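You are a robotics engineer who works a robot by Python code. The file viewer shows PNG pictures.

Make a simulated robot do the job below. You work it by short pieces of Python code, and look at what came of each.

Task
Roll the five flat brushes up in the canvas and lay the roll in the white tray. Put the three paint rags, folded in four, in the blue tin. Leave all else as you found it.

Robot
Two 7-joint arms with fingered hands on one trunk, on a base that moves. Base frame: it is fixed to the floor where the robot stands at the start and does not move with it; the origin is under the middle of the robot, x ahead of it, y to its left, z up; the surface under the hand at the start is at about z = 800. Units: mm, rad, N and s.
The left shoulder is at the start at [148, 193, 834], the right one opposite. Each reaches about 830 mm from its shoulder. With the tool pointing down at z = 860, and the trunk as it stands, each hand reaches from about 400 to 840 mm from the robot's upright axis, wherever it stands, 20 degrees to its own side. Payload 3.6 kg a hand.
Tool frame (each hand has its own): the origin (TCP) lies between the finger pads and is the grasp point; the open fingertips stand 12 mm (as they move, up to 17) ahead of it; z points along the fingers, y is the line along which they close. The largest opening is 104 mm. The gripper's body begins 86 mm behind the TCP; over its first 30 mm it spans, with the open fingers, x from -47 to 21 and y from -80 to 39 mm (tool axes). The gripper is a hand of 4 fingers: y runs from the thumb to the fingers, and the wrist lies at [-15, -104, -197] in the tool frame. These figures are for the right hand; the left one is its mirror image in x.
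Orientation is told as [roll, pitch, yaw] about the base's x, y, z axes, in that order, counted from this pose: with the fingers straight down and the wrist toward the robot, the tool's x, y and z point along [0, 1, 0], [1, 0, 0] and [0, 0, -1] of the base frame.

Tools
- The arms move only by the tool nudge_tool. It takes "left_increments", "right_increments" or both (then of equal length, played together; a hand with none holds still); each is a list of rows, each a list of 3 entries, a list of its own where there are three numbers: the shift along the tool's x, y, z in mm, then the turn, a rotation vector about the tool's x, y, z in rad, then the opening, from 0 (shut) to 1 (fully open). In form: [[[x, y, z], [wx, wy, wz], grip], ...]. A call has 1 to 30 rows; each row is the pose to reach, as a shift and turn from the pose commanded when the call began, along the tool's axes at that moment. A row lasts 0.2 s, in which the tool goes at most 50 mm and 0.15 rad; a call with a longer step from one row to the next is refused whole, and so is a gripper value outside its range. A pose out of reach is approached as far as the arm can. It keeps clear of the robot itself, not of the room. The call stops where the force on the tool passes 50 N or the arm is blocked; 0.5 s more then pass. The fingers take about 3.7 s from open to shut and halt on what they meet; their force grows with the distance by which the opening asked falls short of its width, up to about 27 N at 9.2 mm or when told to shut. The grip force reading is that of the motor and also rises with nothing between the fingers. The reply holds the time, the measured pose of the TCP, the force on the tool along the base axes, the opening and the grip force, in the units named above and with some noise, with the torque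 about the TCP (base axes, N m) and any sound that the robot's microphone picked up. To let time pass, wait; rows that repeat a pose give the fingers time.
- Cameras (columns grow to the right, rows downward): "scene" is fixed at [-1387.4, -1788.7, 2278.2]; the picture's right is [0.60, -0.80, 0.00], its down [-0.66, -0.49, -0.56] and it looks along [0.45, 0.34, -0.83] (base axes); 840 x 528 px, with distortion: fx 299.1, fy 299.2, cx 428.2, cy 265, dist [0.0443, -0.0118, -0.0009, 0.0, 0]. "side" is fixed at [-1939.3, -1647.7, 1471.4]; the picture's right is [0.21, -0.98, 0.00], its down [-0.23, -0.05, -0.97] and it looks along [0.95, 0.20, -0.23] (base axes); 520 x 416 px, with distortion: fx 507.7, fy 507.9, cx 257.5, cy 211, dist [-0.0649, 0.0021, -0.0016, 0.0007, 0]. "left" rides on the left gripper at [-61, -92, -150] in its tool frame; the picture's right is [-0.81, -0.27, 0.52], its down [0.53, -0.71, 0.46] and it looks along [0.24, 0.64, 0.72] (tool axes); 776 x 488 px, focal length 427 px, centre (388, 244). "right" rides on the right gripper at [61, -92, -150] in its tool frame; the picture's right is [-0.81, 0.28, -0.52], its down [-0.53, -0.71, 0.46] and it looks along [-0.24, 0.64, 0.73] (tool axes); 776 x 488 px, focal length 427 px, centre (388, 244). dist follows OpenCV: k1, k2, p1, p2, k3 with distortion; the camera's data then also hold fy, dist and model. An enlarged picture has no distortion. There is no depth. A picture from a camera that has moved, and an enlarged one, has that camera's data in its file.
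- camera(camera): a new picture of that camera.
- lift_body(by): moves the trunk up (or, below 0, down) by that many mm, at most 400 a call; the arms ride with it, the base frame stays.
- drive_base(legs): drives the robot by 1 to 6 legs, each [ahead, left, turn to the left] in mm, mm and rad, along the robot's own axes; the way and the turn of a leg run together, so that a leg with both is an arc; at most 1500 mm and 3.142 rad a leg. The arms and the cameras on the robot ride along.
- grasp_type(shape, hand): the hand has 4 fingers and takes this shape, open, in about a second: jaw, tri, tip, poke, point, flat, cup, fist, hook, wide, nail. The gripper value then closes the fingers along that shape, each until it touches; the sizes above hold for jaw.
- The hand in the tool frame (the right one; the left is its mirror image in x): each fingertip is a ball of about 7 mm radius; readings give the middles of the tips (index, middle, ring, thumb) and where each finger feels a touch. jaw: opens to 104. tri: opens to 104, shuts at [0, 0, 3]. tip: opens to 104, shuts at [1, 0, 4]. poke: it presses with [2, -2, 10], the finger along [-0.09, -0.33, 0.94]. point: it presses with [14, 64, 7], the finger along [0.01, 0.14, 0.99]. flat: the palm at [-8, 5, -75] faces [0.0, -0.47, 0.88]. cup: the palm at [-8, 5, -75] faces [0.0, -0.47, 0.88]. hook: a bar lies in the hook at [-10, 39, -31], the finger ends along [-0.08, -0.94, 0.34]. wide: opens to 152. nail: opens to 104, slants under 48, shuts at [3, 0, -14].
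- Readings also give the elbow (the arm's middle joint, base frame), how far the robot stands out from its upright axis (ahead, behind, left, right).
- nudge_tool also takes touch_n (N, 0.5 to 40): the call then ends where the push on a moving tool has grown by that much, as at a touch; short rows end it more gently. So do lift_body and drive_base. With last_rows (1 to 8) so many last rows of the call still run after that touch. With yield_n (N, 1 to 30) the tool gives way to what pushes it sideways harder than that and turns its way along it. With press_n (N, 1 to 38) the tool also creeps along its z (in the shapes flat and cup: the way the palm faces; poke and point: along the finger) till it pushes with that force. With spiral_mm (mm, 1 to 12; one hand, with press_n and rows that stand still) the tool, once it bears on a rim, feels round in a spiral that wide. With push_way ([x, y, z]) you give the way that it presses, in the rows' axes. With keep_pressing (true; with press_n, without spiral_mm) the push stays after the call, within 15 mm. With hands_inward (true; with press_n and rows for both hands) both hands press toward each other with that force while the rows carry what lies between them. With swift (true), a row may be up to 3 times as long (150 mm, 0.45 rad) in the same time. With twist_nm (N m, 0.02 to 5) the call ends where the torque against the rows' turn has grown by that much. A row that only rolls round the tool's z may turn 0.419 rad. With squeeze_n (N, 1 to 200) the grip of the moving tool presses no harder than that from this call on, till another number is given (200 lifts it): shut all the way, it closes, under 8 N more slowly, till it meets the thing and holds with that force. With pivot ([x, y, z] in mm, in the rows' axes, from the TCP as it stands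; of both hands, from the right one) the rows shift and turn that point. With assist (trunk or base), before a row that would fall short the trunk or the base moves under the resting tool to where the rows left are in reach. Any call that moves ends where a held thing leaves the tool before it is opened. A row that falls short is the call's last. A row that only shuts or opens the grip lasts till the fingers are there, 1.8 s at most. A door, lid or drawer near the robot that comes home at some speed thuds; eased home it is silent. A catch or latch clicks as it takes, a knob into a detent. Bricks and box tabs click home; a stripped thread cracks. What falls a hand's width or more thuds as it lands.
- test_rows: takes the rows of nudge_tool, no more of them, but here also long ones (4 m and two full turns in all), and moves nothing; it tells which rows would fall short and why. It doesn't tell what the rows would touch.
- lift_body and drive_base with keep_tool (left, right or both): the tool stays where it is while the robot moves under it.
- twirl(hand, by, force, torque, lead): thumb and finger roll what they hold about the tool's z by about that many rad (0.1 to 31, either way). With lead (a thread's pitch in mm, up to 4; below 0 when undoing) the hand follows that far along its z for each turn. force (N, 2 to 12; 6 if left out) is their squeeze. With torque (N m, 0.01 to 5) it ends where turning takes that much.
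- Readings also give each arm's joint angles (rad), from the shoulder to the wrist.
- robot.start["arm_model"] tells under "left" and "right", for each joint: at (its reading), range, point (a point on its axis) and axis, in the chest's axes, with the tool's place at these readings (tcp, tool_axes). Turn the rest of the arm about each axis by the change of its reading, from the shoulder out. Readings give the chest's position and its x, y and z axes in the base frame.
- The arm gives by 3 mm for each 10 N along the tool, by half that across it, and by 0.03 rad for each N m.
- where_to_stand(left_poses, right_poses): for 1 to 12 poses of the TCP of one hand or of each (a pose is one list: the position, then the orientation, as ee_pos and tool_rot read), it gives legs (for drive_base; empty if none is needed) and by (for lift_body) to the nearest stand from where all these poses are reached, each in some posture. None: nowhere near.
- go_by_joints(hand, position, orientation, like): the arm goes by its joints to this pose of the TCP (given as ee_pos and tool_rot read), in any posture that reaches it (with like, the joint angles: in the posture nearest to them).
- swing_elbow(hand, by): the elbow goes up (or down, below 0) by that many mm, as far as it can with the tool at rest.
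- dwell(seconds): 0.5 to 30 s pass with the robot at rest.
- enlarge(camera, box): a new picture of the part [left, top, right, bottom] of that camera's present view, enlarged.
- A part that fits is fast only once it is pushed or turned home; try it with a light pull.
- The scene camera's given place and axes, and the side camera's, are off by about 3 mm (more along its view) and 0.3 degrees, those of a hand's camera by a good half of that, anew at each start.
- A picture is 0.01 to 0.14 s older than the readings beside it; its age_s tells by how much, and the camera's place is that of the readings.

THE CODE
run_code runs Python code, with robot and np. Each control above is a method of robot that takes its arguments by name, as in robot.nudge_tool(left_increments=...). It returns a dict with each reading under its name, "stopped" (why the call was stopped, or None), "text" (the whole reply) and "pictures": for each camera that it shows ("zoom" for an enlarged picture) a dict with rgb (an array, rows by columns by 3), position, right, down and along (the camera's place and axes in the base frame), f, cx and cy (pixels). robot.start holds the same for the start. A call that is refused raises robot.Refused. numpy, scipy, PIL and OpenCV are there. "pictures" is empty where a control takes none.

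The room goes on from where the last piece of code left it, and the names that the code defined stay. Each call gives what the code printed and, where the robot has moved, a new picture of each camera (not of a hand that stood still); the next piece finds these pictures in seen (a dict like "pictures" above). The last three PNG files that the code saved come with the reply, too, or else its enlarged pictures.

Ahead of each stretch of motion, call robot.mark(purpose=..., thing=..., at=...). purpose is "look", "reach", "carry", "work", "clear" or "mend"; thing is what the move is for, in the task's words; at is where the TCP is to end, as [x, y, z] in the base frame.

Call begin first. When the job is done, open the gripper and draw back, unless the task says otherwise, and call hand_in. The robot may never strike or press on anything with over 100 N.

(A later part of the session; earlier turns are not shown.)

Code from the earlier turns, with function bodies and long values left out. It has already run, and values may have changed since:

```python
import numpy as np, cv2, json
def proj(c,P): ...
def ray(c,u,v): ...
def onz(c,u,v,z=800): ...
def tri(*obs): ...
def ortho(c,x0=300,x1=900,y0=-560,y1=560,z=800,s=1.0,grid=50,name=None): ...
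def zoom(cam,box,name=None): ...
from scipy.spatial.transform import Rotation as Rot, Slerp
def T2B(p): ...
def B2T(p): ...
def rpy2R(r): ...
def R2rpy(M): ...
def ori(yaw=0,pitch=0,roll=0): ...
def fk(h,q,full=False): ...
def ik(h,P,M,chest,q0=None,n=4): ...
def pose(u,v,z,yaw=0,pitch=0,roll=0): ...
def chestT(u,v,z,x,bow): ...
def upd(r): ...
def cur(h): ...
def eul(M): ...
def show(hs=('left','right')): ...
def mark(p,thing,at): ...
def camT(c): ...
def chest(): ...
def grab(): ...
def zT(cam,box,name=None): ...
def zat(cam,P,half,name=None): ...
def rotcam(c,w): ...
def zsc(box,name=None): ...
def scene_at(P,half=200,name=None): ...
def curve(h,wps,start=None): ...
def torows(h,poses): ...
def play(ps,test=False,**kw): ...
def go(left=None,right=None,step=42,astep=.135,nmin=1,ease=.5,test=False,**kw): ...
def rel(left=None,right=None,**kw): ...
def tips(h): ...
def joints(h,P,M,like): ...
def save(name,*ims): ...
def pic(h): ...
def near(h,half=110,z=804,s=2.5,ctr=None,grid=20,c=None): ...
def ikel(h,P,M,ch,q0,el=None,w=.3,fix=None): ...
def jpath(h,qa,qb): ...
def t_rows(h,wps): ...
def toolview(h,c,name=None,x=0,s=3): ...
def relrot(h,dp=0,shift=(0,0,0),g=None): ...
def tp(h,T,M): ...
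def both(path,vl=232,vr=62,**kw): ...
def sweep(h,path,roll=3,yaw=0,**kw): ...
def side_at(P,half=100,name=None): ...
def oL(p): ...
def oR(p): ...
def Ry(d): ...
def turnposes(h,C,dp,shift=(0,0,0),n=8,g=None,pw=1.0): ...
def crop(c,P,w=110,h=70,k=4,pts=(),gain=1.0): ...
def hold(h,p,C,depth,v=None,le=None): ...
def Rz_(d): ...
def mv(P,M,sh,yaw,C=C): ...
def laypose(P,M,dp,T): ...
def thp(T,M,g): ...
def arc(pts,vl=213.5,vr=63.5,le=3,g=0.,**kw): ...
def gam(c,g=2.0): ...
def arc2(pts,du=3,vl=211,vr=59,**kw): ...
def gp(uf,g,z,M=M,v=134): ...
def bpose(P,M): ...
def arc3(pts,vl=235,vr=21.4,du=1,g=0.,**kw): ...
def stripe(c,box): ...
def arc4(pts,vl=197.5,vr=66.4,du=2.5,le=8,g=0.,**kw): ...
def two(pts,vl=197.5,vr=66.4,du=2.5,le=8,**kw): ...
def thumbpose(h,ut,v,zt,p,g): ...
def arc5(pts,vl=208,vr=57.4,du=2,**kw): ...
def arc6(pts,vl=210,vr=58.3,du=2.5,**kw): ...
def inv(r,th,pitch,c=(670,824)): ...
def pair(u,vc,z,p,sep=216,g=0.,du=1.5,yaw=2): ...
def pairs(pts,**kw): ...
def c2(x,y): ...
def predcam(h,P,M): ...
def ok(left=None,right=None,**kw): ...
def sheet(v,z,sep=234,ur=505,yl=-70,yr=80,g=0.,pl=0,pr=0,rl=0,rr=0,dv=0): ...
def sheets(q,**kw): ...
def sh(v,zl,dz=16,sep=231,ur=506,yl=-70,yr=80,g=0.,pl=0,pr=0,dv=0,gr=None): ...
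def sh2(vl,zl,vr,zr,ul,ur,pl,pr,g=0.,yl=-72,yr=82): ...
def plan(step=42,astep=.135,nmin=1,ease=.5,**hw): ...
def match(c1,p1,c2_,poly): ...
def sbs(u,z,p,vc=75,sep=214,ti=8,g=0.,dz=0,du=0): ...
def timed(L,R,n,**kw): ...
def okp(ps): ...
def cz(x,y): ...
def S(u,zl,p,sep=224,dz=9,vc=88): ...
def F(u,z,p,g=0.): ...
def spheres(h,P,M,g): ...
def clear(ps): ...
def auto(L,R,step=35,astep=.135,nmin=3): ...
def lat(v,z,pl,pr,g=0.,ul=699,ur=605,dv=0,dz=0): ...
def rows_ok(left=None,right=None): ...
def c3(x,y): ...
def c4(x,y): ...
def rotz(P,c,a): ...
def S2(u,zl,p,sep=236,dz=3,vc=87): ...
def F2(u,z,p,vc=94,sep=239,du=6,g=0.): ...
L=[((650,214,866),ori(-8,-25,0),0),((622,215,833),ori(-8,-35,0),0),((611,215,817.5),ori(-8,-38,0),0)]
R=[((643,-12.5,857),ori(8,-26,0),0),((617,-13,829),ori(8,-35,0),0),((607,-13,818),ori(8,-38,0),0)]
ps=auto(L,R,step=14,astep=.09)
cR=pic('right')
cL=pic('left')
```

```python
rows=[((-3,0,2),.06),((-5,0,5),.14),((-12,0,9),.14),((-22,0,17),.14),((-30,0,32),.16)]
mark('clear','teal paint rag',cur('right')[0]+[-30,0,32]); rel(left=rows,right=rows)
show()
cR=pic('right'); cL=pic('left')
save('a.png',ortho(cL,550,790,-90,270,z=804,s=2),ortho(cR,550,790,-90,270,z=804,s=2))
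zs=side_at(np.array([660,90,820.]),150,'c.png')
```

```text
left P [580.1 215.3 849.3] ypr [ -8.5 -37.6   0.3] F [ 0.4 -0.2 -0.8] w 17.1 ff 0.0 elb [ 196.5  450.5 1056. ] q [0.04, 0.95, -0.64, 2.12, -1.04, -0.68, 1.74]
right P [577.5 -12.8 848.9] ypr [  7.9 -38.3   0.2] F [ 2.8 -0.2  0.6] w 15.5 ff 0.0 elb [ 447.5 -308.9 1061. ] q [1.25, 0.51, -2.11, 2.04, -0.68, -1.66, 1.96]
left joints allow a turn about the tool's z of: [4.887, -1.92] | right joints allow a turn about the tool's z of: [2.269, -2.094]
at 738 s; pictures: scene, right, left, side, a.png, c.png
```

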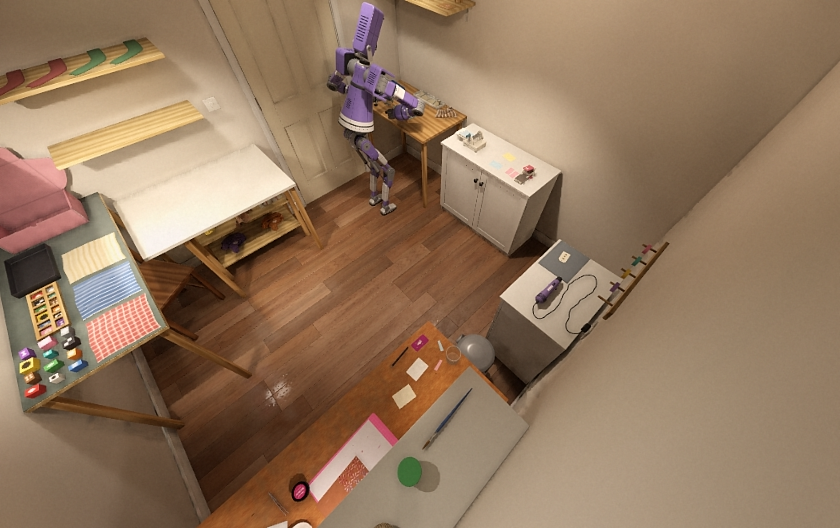

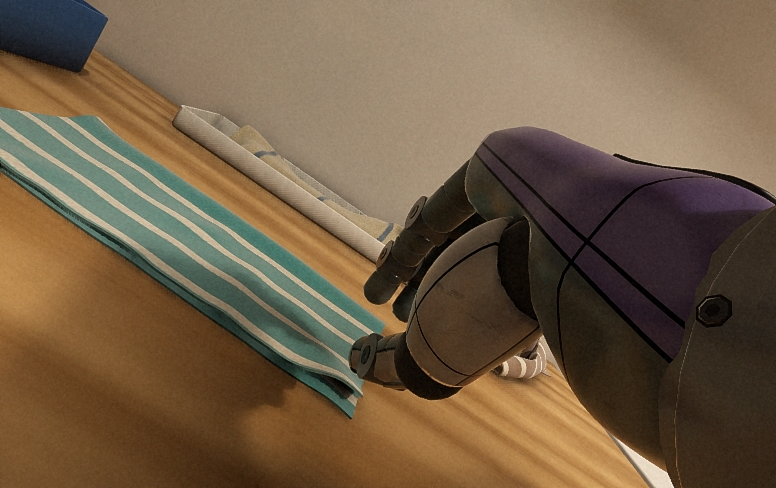

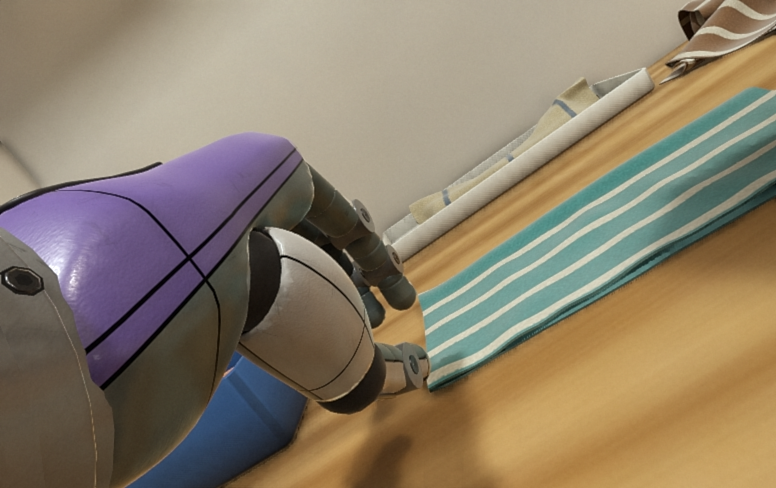

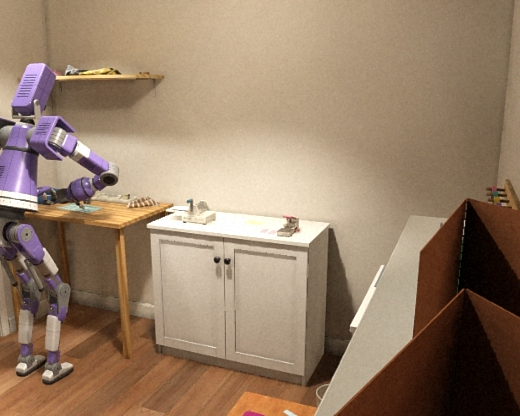

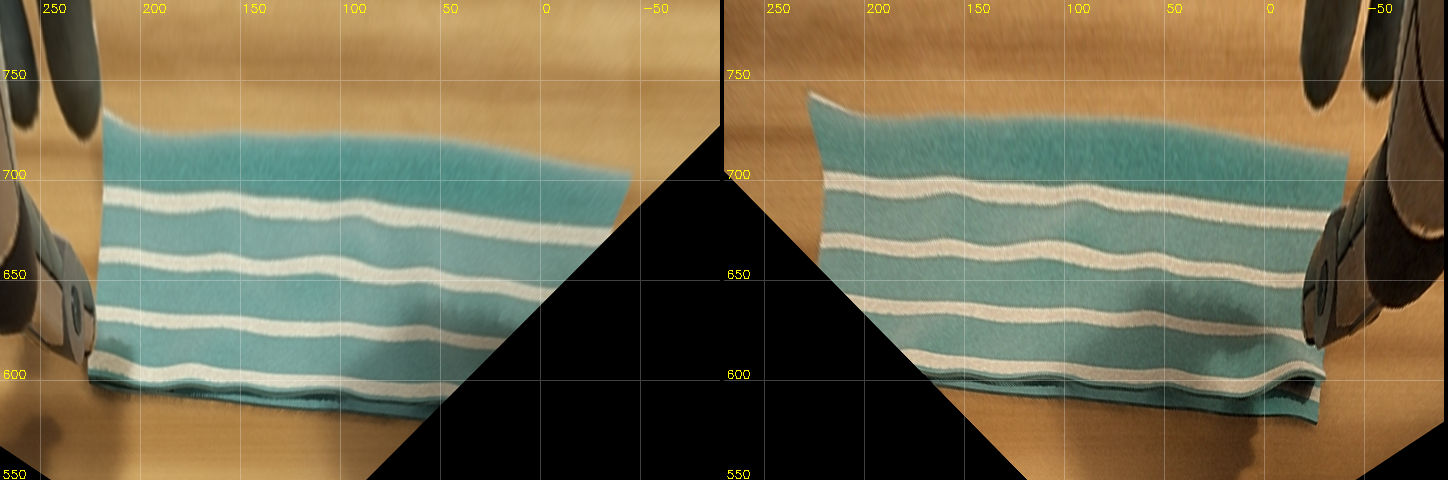

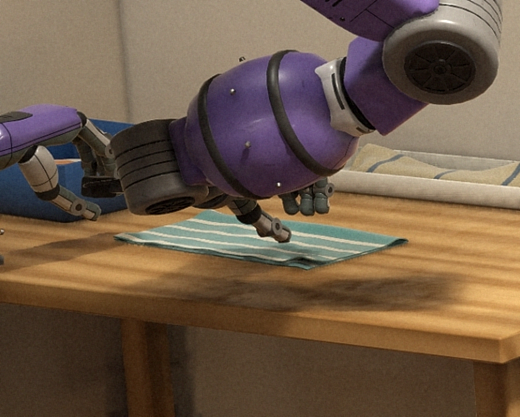

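```python
XF=dict(c=np.array([647.,-32.5]),a=-4.5)
def X(pose):
    P,M,g=pose; Rz=Rot.from_euler('z',XF['a'],degrees=True).as_matrix()
    Q=Rz@(np.array(P,float)-[648,-37,0])+[XF['c'][0],XF['c'][1],0]
    return Q,Rz@M,g
def Xv(d): return Rot.from_euler('z',XF['a'],degrees=True).apply(np.array(d,float))
def latX(*a,**k):
    l,r=lat(*a,**k); return X(l),X(r)
a,b=latX(-16,850,2,-4,.52); print(a[0],b[0])
L=[((610,175,890),ori(-20,-14,0),.3),((672,72,885),ori(-60,2,0),.45),a]
R=[((585,-25,875),ori(25,-20,0),.3),((596,-20,872),ori(57,-7,0),.45),b]
ps=auto(L,R); print(len(ps['left']),okp(ps),clear(ps))
```

```text
[699.5 -15.6 850. ] [605.8  -8.2 850. ]
24 True [105. 109. 114. 119. 124. 130. 135. 139. 140. 123. 103.  82.  65.  48.  32.  25.  27.  33.  27.  21.  19.  19.  21.  22.]
at 738 s; pictures: scene, side
```

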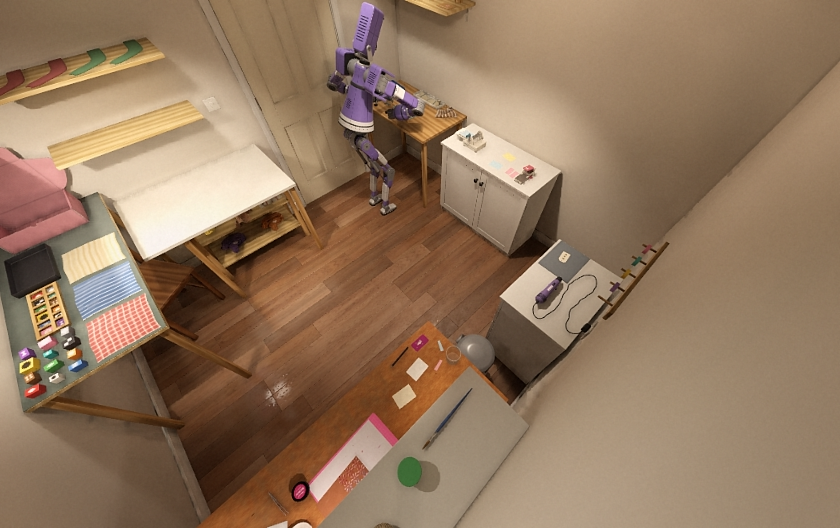

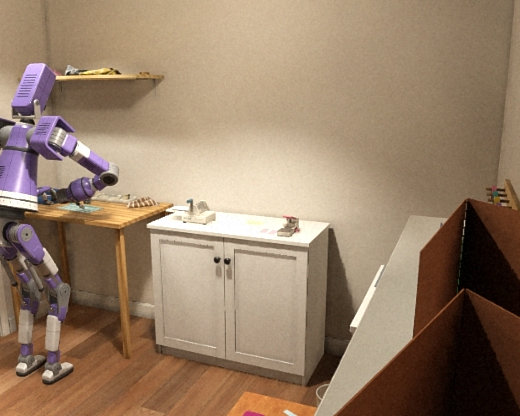

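```python
UL,UR=697,603.5
def latX(v,z,pl,pr,g=0.,**k):
    l,r=lat(v,z,pl,pr,g,ul=UL,ur=UR,**k); return X(l),X(r)
a,b=latX(-16,845,2,-4,.52); L[-1]=a; R[-1]=b
ps=auto(L,R); print(clear(ps).min())
mark('reach','teal paint rag',b[0]); play(ps)
show(); print(tips('left'),tips('right'))
cR=pic('right'); cL=pic('left')
save('a.png',ortho(cL,550,790,-90,270,z=804,s=2),ortho(cR,550,790,-90,270,z=804,s=2))
```

```text
18.0
left P [698.5 -14.8 846.7] ypr [-90.1   1.7  -0. ] F [ 0.5 -0.9 -0.2] w 53.2 ff 0.1 elb [ 495.  268. 1091.] q [1.34, 0.28, -1.24, 1.14, 1.5, -1.06, -0.94]
right P [604.5  -8.3 845.6] ypr [82.4 -4.   0. ] F [ 0.7 -0.5  0.4] w 53.5 ff 0.1 elb [ 524.9 -292.8 1259. ] q [2.03, 0.43, -2.5, 1.74, 0.19, 0.1, 1.22]
left joints allow a turn about the tool's z of: [0.698, -1.222] | right joints allow a turn about the tool's z of: [2.443, -1.396]
[[692.1 -49.2 841.9]
 [709.2 -48.3 841.1]
 [726.4 -48.9 845.5]
 [698.6  20.1 844.6]] [[603.8  26.4 843.9]
 [619.6  23.6 843.5]
 [636.6  23.  847.9]
 [599.3 -43.  840. ]]
at 744 s; pictures: scene, right, left, side, a.png
```

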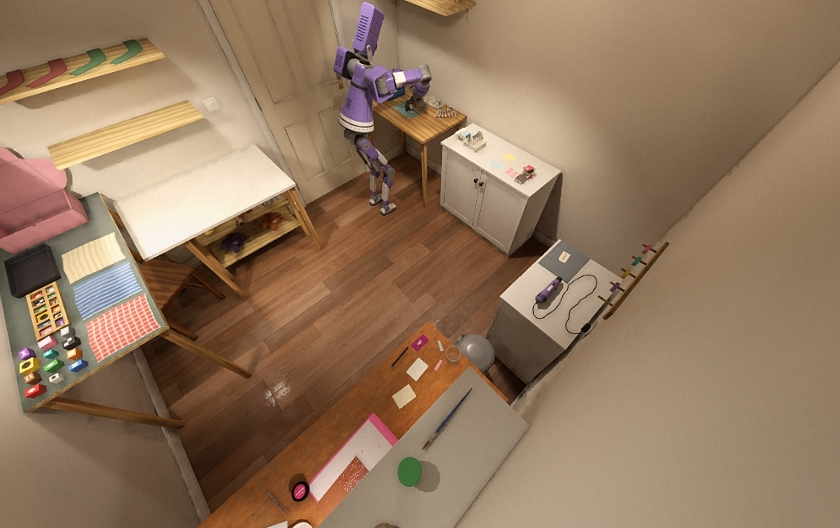

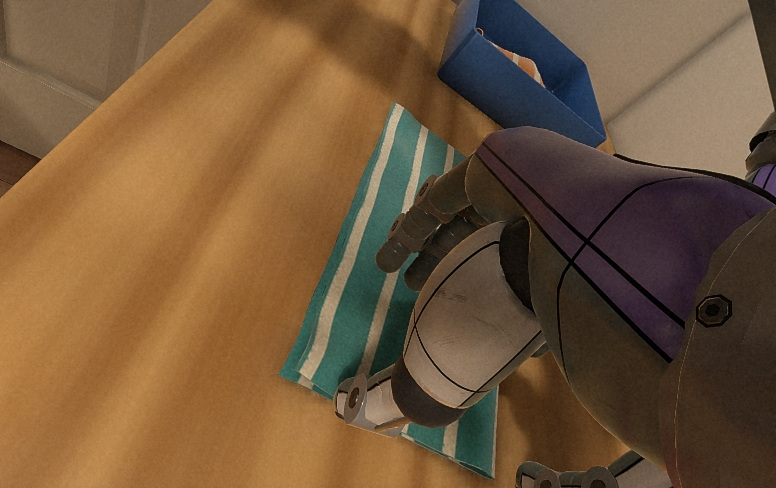

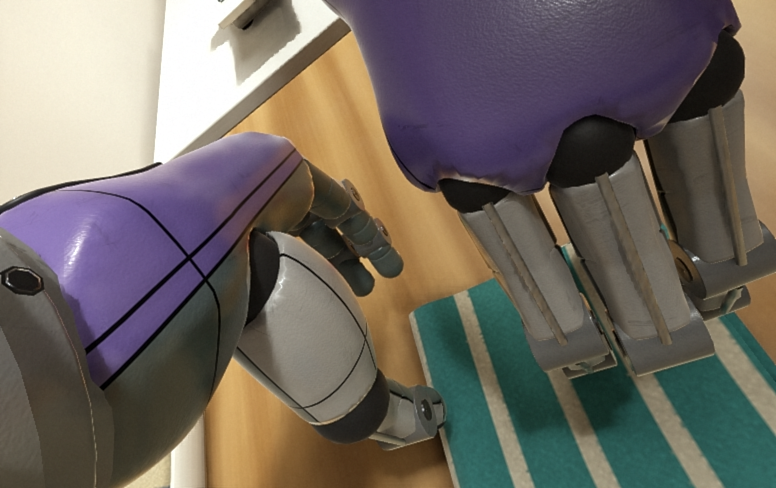

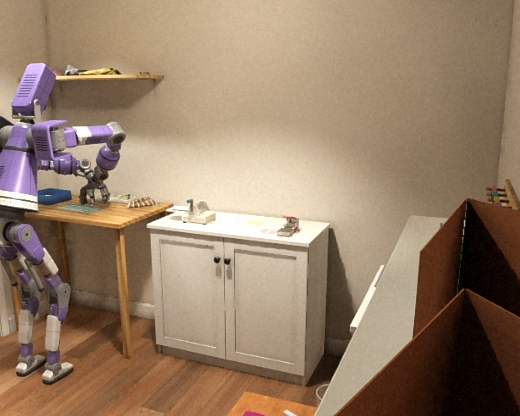

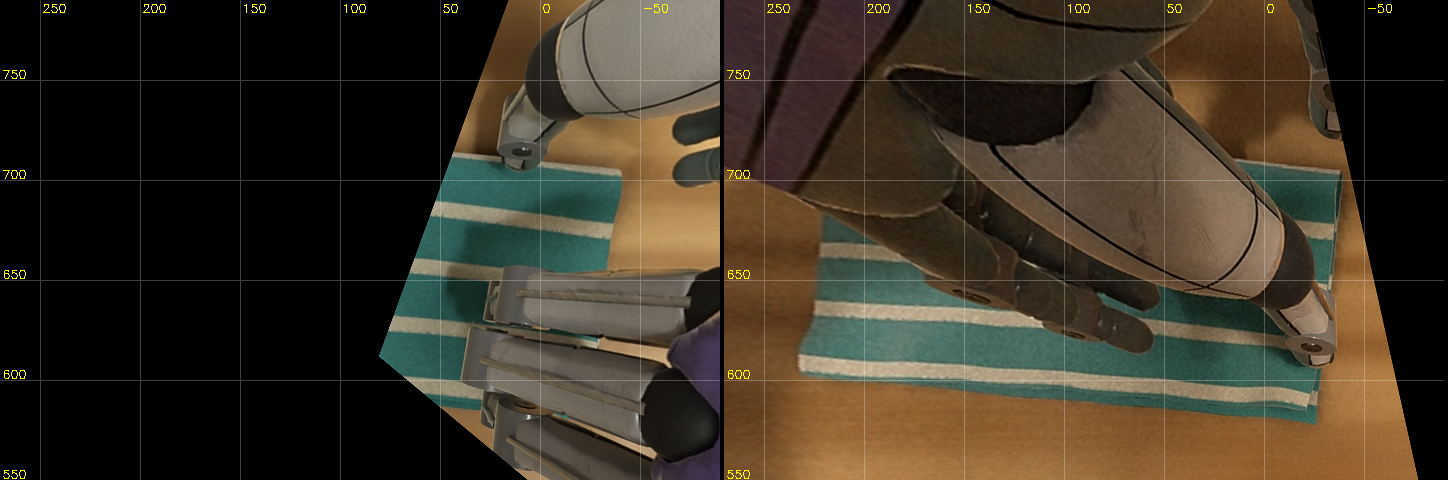

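```python
a,b=latX(-16.5,815,2,-4,.52)
mark('reach','teal paint rag',b[0]); sheets([(a,b)],step=14)
rows=[((0,0,0),.52)]*4+[(Xv((0,23*k/9,0)),.52*(1-k/9)) for k in range(1,10)]+[(Xv((0,23,0)),0)]*3
rel(left=rows,right=rows,press_n=6,squeeze_n=18)
show(); print(tips('left'),tips('right'))
zat('left',cur('left')[0],60,'a.png'); zat('right',cur('right')[0],60,'b.png'); side_at(np.array([650,10,820.]),80,'c.png')
```

```text
left P [699.4   6.2 811.5] ypr [-90.5   1.9   0.3] F [ 1.4 -1.9  6.1] w 4.6 ff 18.1 elb [ 485.6  269.3 1077. ] q [1.29, 0.29, -1.22, 1.06, 1.51, -1.04, -1.06]
right P [606.2  14.8 812.3] ypr [82.3 -4.1  0. ] F [ 1.  -1.4  6.9] w 9.0 ff 17.8 elb [ 531.3 -272.3 1225. ] q [1.91, 0.37, -2.45, 1.63, 0.19, 0.09, 1.2]
left_mean force: [0.32, -1.99, 6.03] | right_mean force: [-0.28, -1.79, 6.82] | left joints allow a turn about the tool's z of: [0.524, -1.222] | right joints allow a turn about the tool's z of: [2.269, -1.396]
[[691.8  -0.6 807.8]
 [710.4   0.1 809.1]
 [727.1  -0.2 811. ]
 [699.2   2.4 813.6]] [[602.   26.3 809.1]
 [618.3  24.5 810.3]
 [634.   18.3 812. ]
 [604.2  10.9 812.3]]
at 748 s; pictures: scene, right, left, side, a.png, b.png, c.png
```

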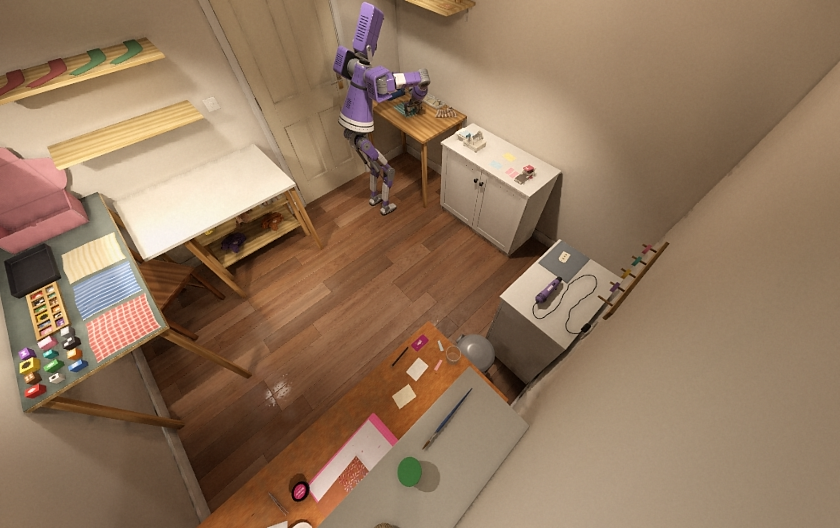

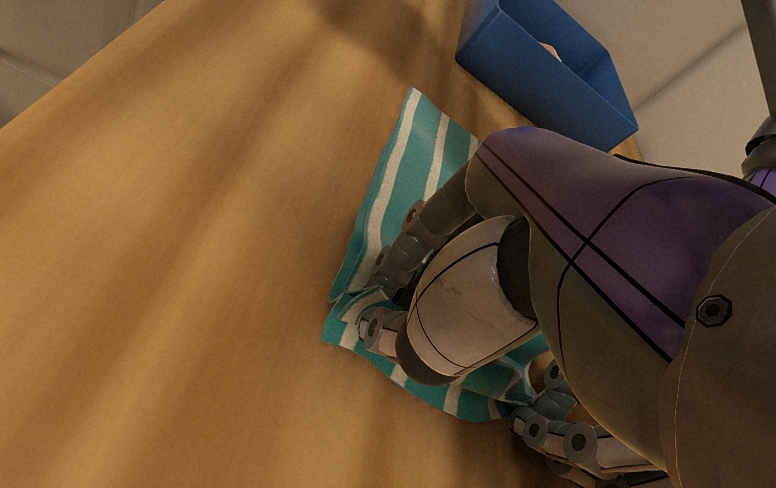

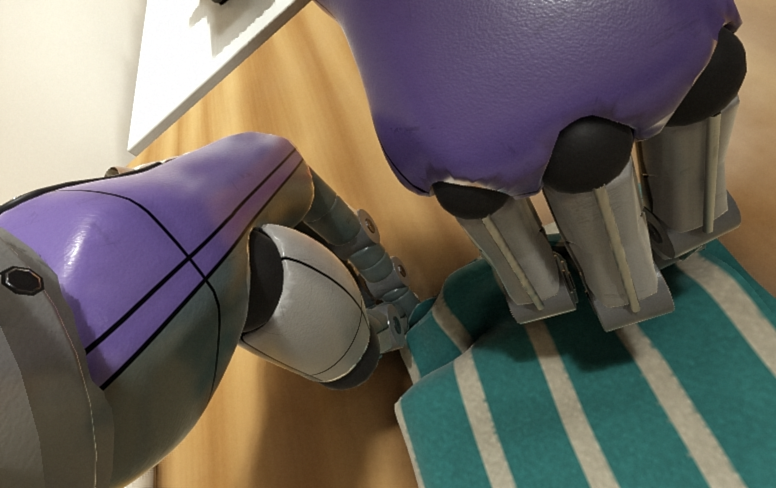

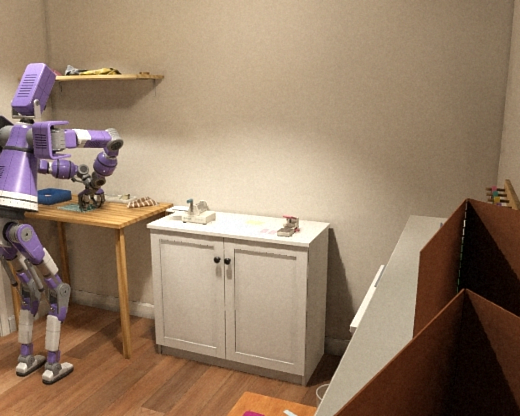

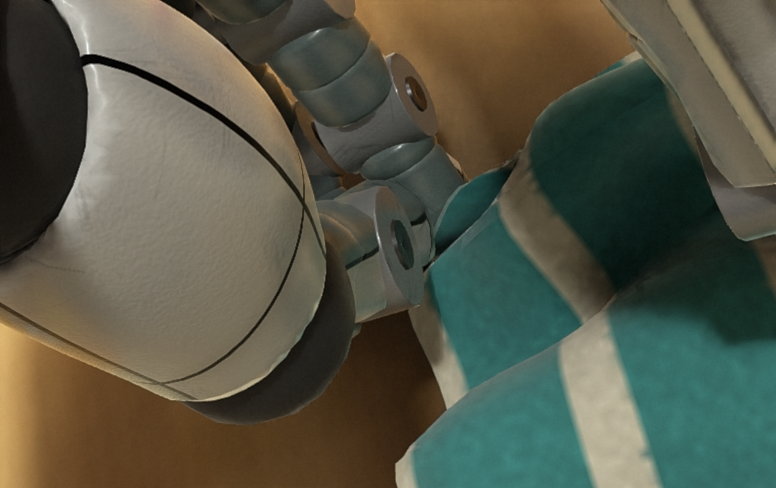

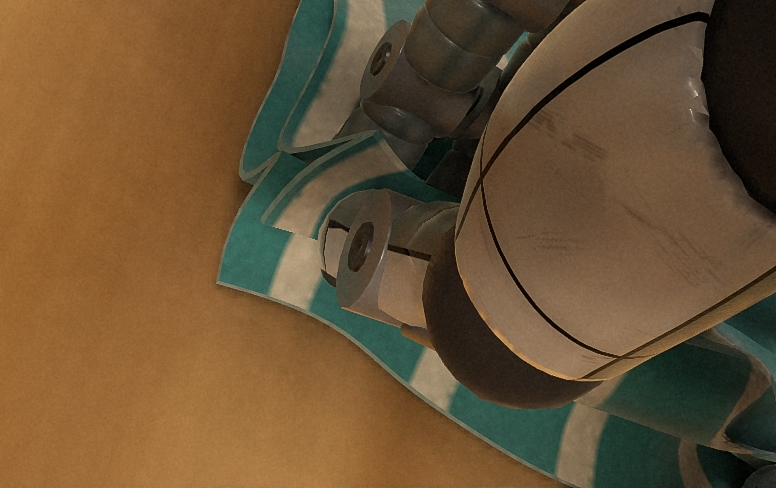

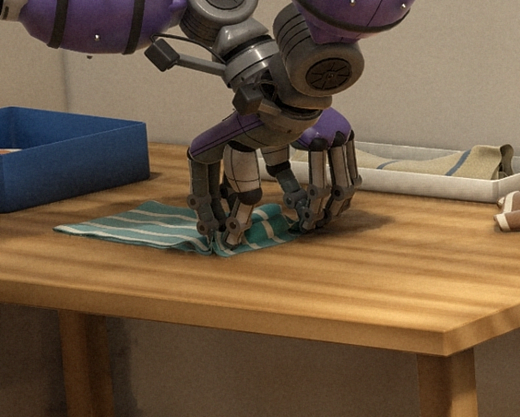

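```python
q=[latX(10,822,2,-4),latX(26,848,2,-4)]
mark('work','teal paint rag',q[-1][1][0]); sheets(q,step=10)
show(); print(tips('left'),tips('right'))
zat('left',cur('left')[0]+[-15,0,-15],70,'a.png'); zat('right',cur('right')[0]+[15,0,-15],80,'b.png'); side_at(np.array([650,30,830.]),80,'c.png')
```

```text
STOP: stopped in row 4 (left hand): the held thing left the tool; the commanded pose is now the measured one
STOPPED stopped in row 4 (left hand): the held thing left the tool; the commanded pose is now the measured one
left P [700.3  18.  832.8] ypr [-90.5   2.1   0.4] F [ 0.2 -0.6  0. ] w 0.0 ff 3.0 elb [ 486.7  285.8 1085. ] q [1.31, 0.34, -1.21, 1.14, 1.51, -1.07, -1.02]
right P [606.3  23.7 832.1] ypr [82.6 -3.7  0.2] F [ 0.2 -0.4  0. ] w 5.6 ff 17.8 elb [ 534.8 -263.5 1246. ] q [1.98, 0.34, -2.48, 1.67, 0.22, 0.08, 1.23]
left joints allow a turn about the tool's z of: [0.698, -1.222] | right joints allow a turn about the tool's z of: [2.269, -1.396] | stopped in row 4 (left hand): the held thing left the tool; the commanded pose is now the measured one
[[694.6  14.1 827.8]
 [712.3  14.1 827.2]
 [728.1  16.  832.1]
 [701.3  22.2 829. ]] [[600.8  35.2 828.1]
 [618.3  32.6 829.6]
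 [634.   25.2 831.3]
 [603.3  21.2 830.7]]
at 753 s; pictures: scene, right, left, side, a.png, b.png, c.png
```

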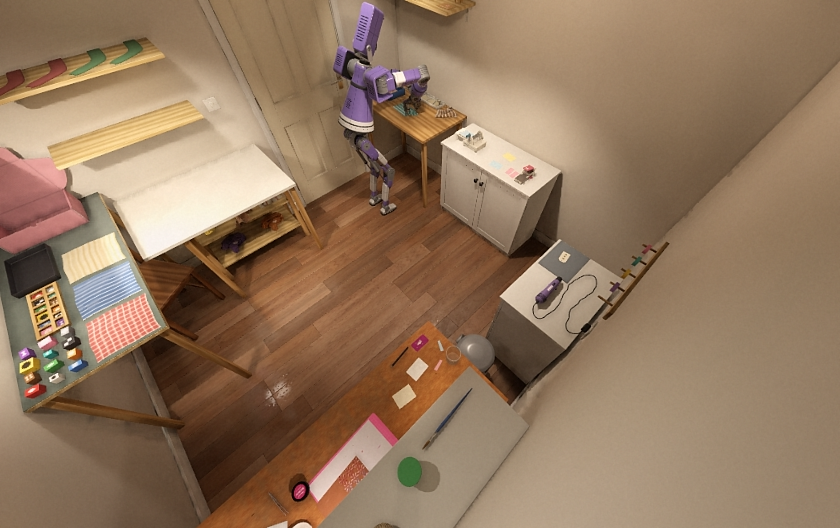

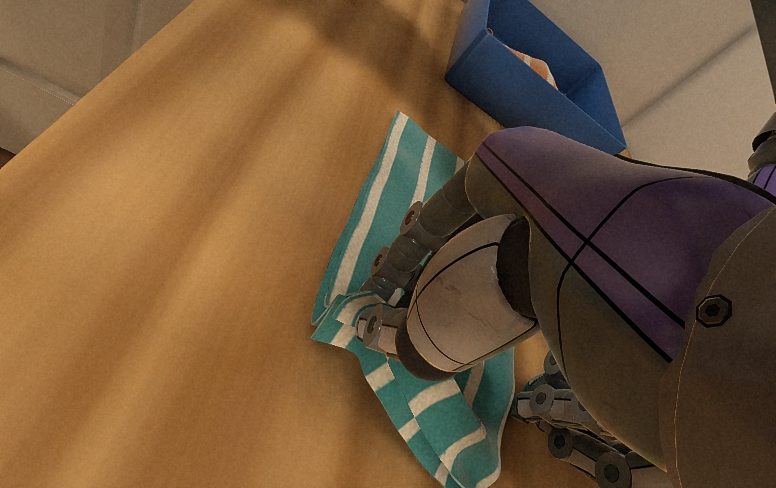

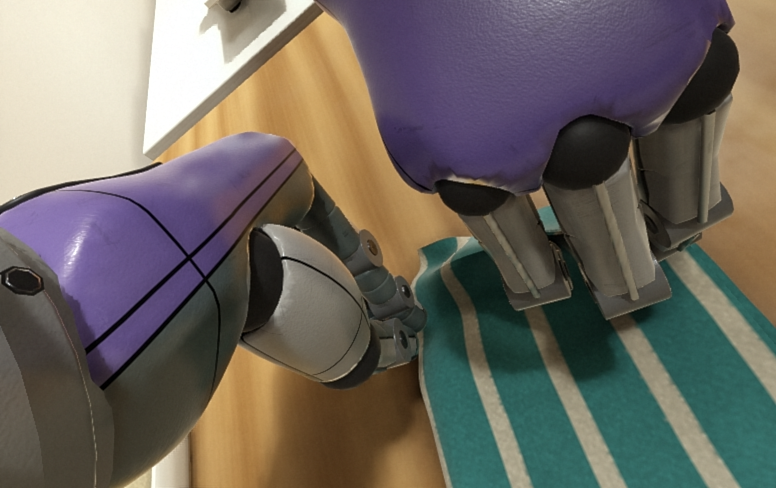

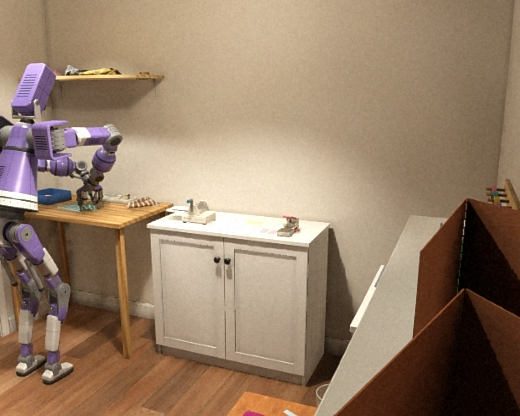

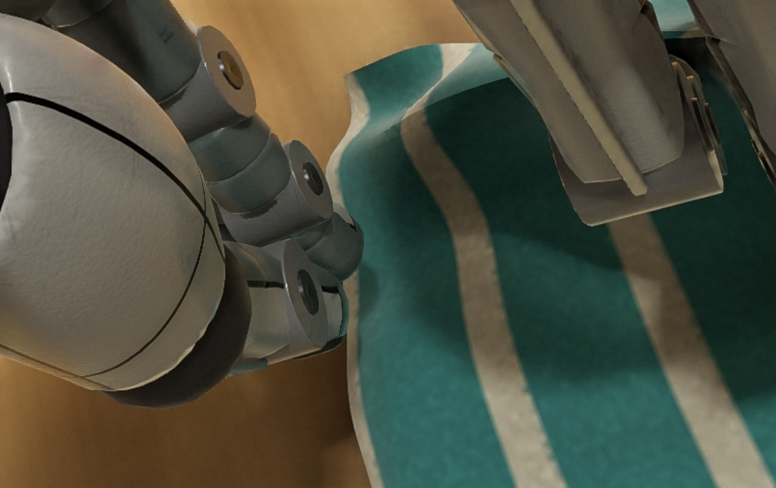

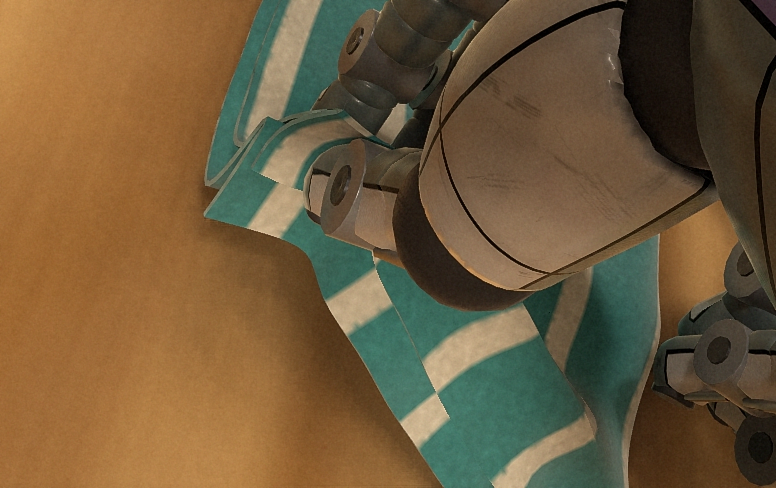

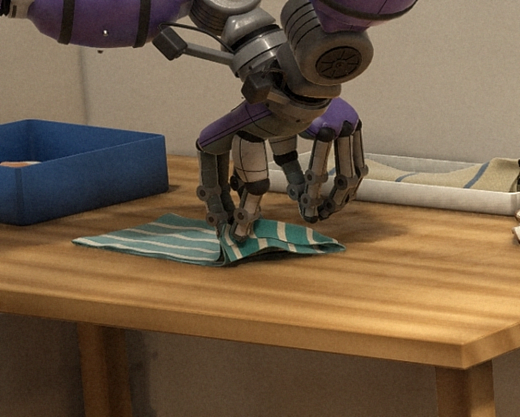

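```python
zl=zat('left',np.array([680,-10,812.]),55,'a.png'); zr=zT('right',[370,350,590,488],'b.png'); zs=side_at(np.array([670,0,815.]),60,'c.png')
```

```text
at 754 s; pictures: a.png, b.png, c.png
```

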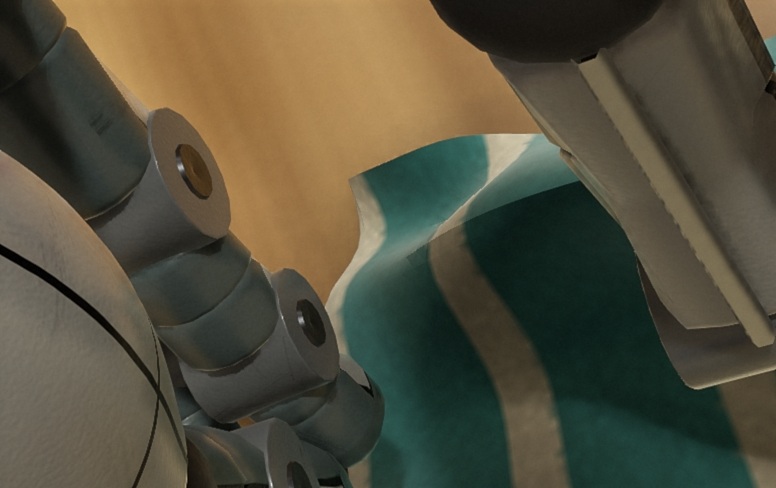

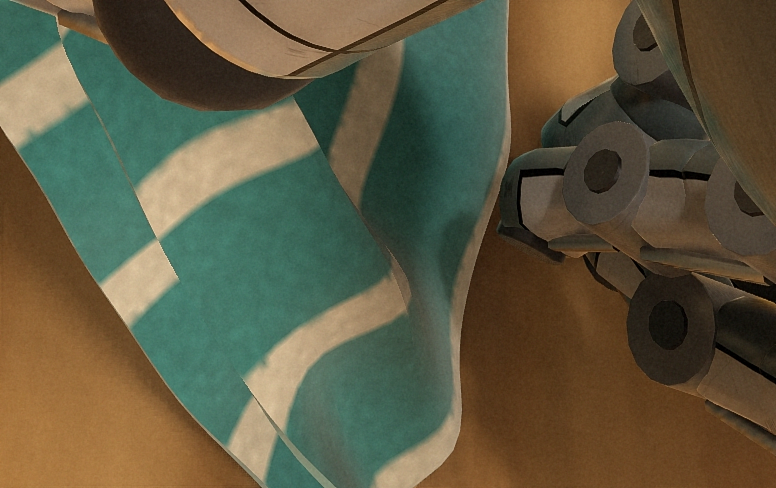

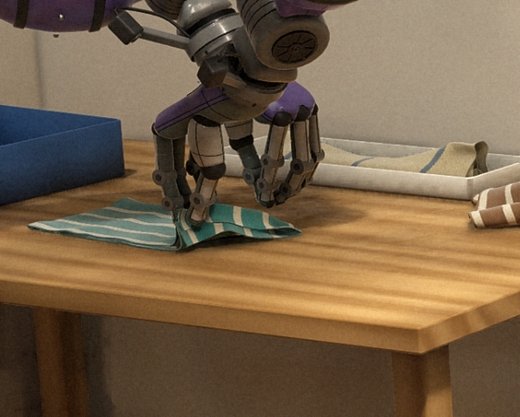

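```python
print('corner',tri((zl,351,178),(zs,302,232)))
print('stripe4 ridge',tri((zl,430,243),(zr,408,312)),tri((zl,463,222),(zr,390,272)))
print('stripe4 end',tri((zl,488,136),(zr,275,422)))
for p in [(452,420),(455,340),(470,240),(503,150),(508,30)]:
    print(match(zr,p,zl,[(372,180),(384,235),(345,290),(340,340),(370,480)]))
print(onz(zs,302,232,803))
```

```text
corner (array([683.6, -31.2, 803.1]), [np.float64(0.6696429021418832), np.float64(0.6696429021415098)])
stripe4 ridge (array([672.8,  -1. , 821.2]), [np.float64(0.14854314548295247), np.float64(0.14854314548272884)]) (array([666.8,   1.5, 824.8]), [np.float64(0.029401620547381928), np.float64(0.029401620547235826)])
stripe4 end (array([659.8, -16.4, 812. ]), [np.float64(0.488245749000733), np.float64(0.4882457490006013)])
(array([689.2,  -8.5, 811.3]), np.float64(0.3))
(array([676.4,  -4.4, 826. ]), np.float64(0.0))
(array([697. ,  18.1, 808.6]), np.float64(0.2))
(array([691.5,  25.7, 822.7]), np.float64(1.1))
(array([683.8,  34.9, 836.6]), np.float64(4.5))
[685.7 -30.2 803. ]
at 754 s; pictures: none, as the robot has not moved
```

```python
Pr,Mr=cur('right')
for yl,rl,rr in [(-98,-12,0),(-98,-15,-6),(-105,-15,-6),(-92,-12,-6),(-98,-10,-10)]:
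    L=[((694,2,845),ori(yl,2,rl*.7),.3),((680,-1,838),ori(yl,2,rl),.4),((679,-1,817),ori(yl,2,rl),.4)]
    R=[(Pr,ori(82.5,-4,rr*.7),0),(Pr,ori(82.5,-4,rr),0),(Pr,ori(82.5,-4,rr),0)]
    ps=auto(L,R,step=14); print(yl,rl,rr,okp(ps),clear(ps))
```

```text
-98 -12 0 True [30. 31. 26. 23. 24. 24.]
-98 -15 -6 True [34. 40. 38. 31. 31. 33.]
-105 -15 -6 True [32. 38. 42. 41. 35. 34. 35. 36.]
-92 -12 -6 True [31. 34. 32. 28. 27. 26.]
-98 -10 -10 True [33. 40. 38. 31. 31. 32.]
at 754 s; pictures: scene, side
```

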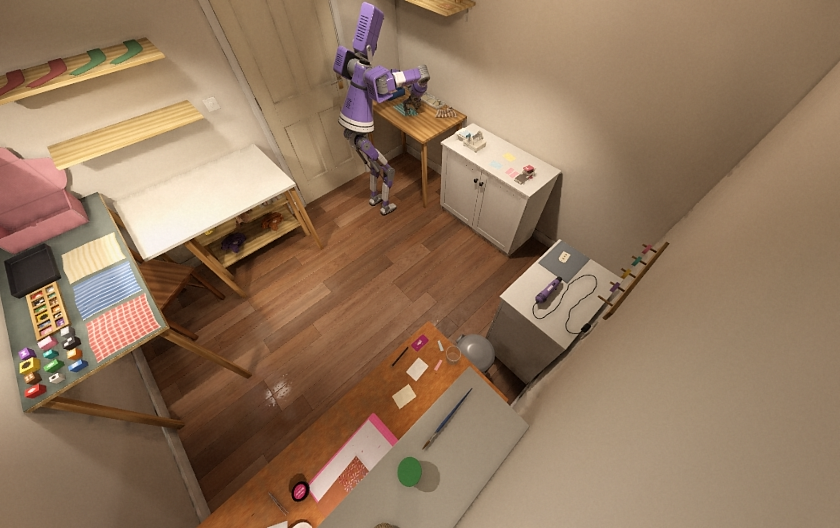

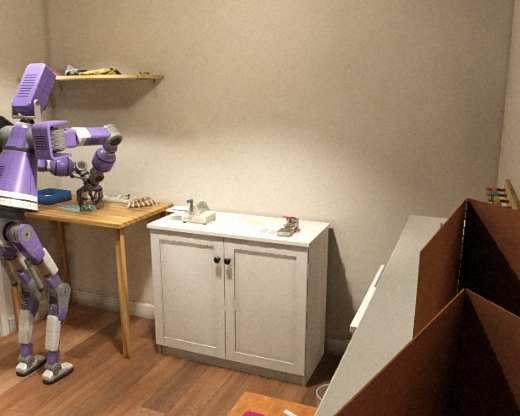

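```python
M=ori(-100,2,-10)
L=[((695,6,842),ori(-95,2,-6),.25),((680,0,838),M,.38),((677,-1,816),M,.38)]
ps=auto(L,None,step=12,nmin=9); print(okp(ps),clear(ps))
mark('mend','teal paint rag',L[-1][0]); play(ps)
show(['left']); print(tips('left'))
zl=zat('left',np.array([675,-3,812.]),55,'a.png'); zr=zT('right',[370,350,590,488],'b.png'); zs=side_at(np.array([670,0,815.]),60,'c.png')
```

```text
True [25. 28. 28. 26. 23. 20. 19. 20. 20.]
left P [676.9  -1.  815.9] ypr [-99.8   2.   -9.9] F [ 0.4 -0.1  0.8] w 39.1 ff 0.0 elb [ 499.6  226.1 1088. ] q [1.34, 0.14, -1.2, 0.8, 1.62, -1.28, -1.24]
left joints allow a turn about the tool's z of: [0.175, -1.222]
[[666.1 -25.8 811.7]
 [682.9 -29.1 808.8]
 [699.9 -32.2 809.8]
 [681.2  26.7 814.7]]
at 756 s; pictures: scene, left, side, a.png, b.png, c.png
```

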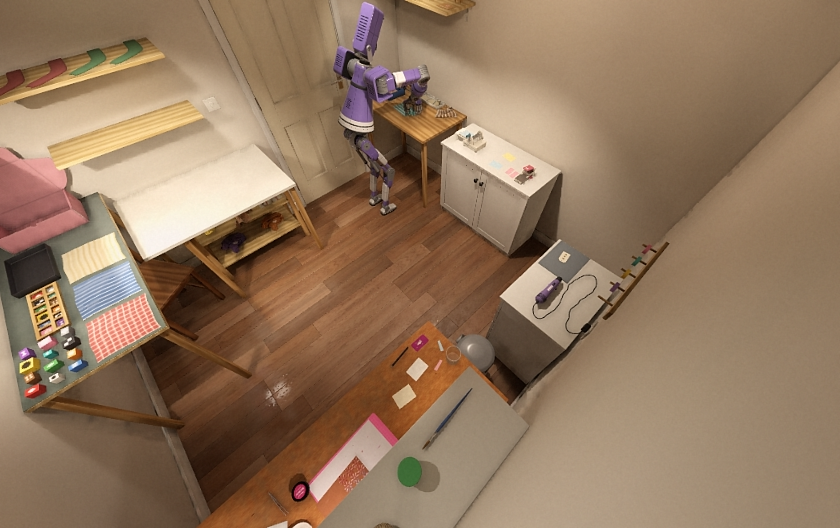

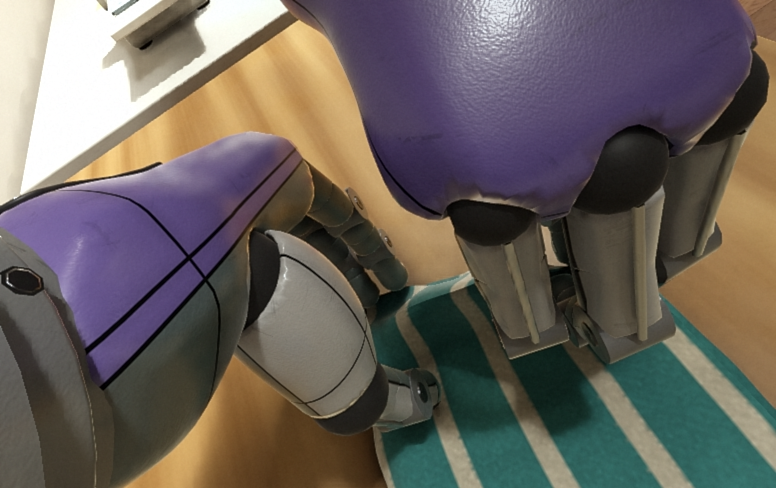

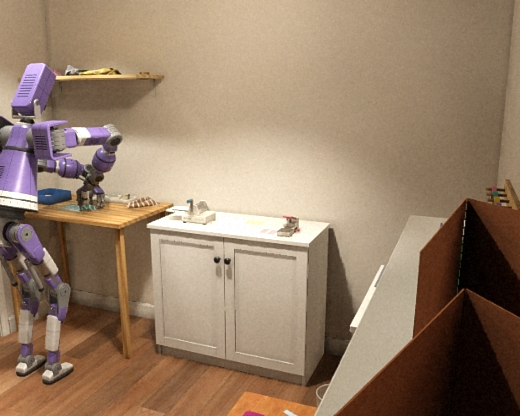

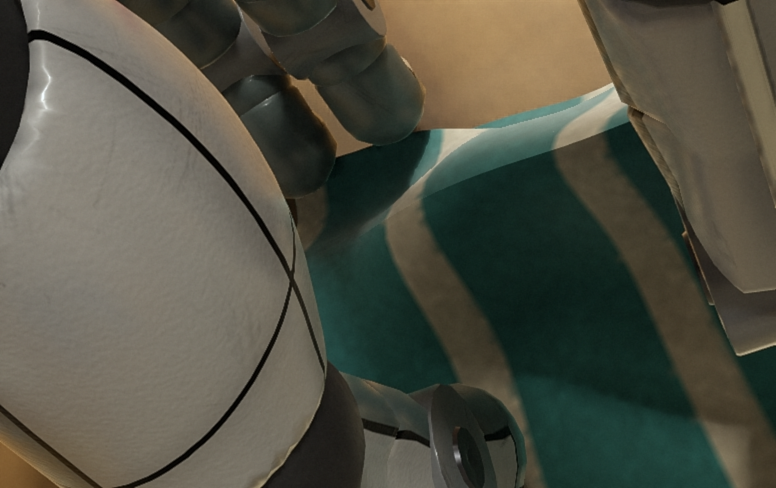

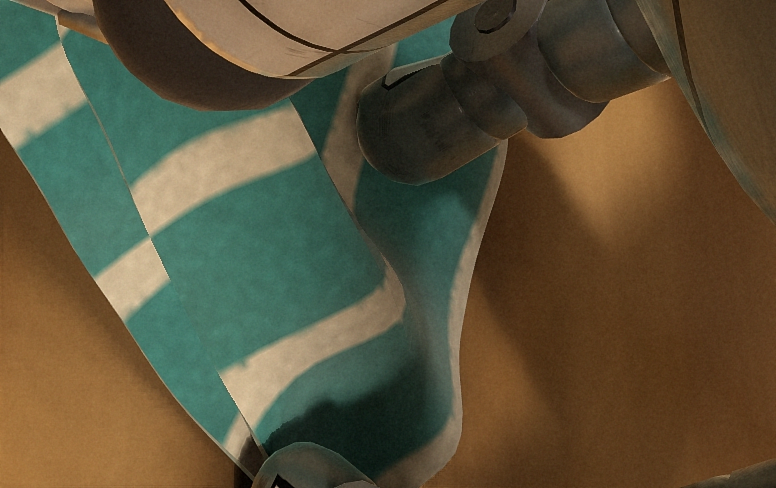

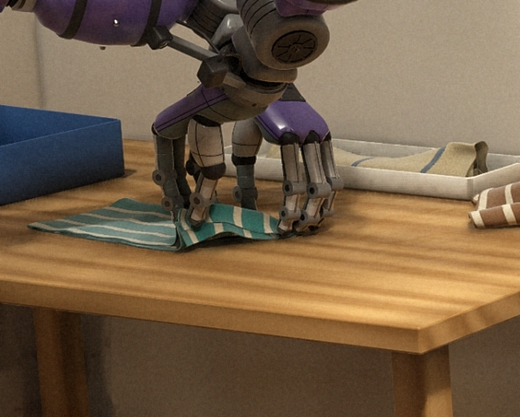

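```python
P0=cur('left')[0]; 
rows=[(P0,ori(-100,0,-10),.38),(P0,ori(-100,-3,-10),.38),(P0,ori(-100,-3,-10),.38)]+[(P0+np.array([-2.5,2,0])*k/7,ori(-100,-3,-10),.38*(1-k/7)) for k in range(1,8)]
rows+= [rows[-1]]*3
play({'left':rows},press_n=4,squeeze_n=18)
show(); print(tips('left'))
zl=zat('left',np.array([675,-3,812.]),55,'a.png'); zr=zT('right',[370,350,590,488],'b.png'); zs=side_at(np.array([670,0,815.]),60,'c.png')
```

```text
left P [674.1  -0.1 813. ] ypr [-100.3   -3.3  -10.1] F [ 1.4 -1.5  3.8] w 7.6 ff 18.1 elb [ 495.1  228.3 1081. ] q [1.31, 0.15, -1.14, 0.76, 1.68, -1.3, -1.34]
right P [606.1  23.9 832.1] ypr [82.6 -3.7  0.2] F [ 0.3 -0.5 -0.1] w 5.0 ff 17.5 elb [ 534.8 -263.5 1245. ] q [1.98, 0.34, -2.48, 1.67, 0.22, 0.08, 1.23]
left_mean force: [0.46, -1.78, 4.42] | left_touch: [-, -, [31.9, 3.7, 8.5], -] | right_mean force: [0.12, -0.54, -0.03] | left joints allow a turn about the tool's z of: [0.175, -1.396]
[[665.3  -7.4 810.1]
 [683.2 -10.9 810.1]
 [700.4 -10.5 808.5]
 [674.6   5.5 811.9]]
at 760 s; pictures: scene, left, side, a.png, b.png, c.png
```

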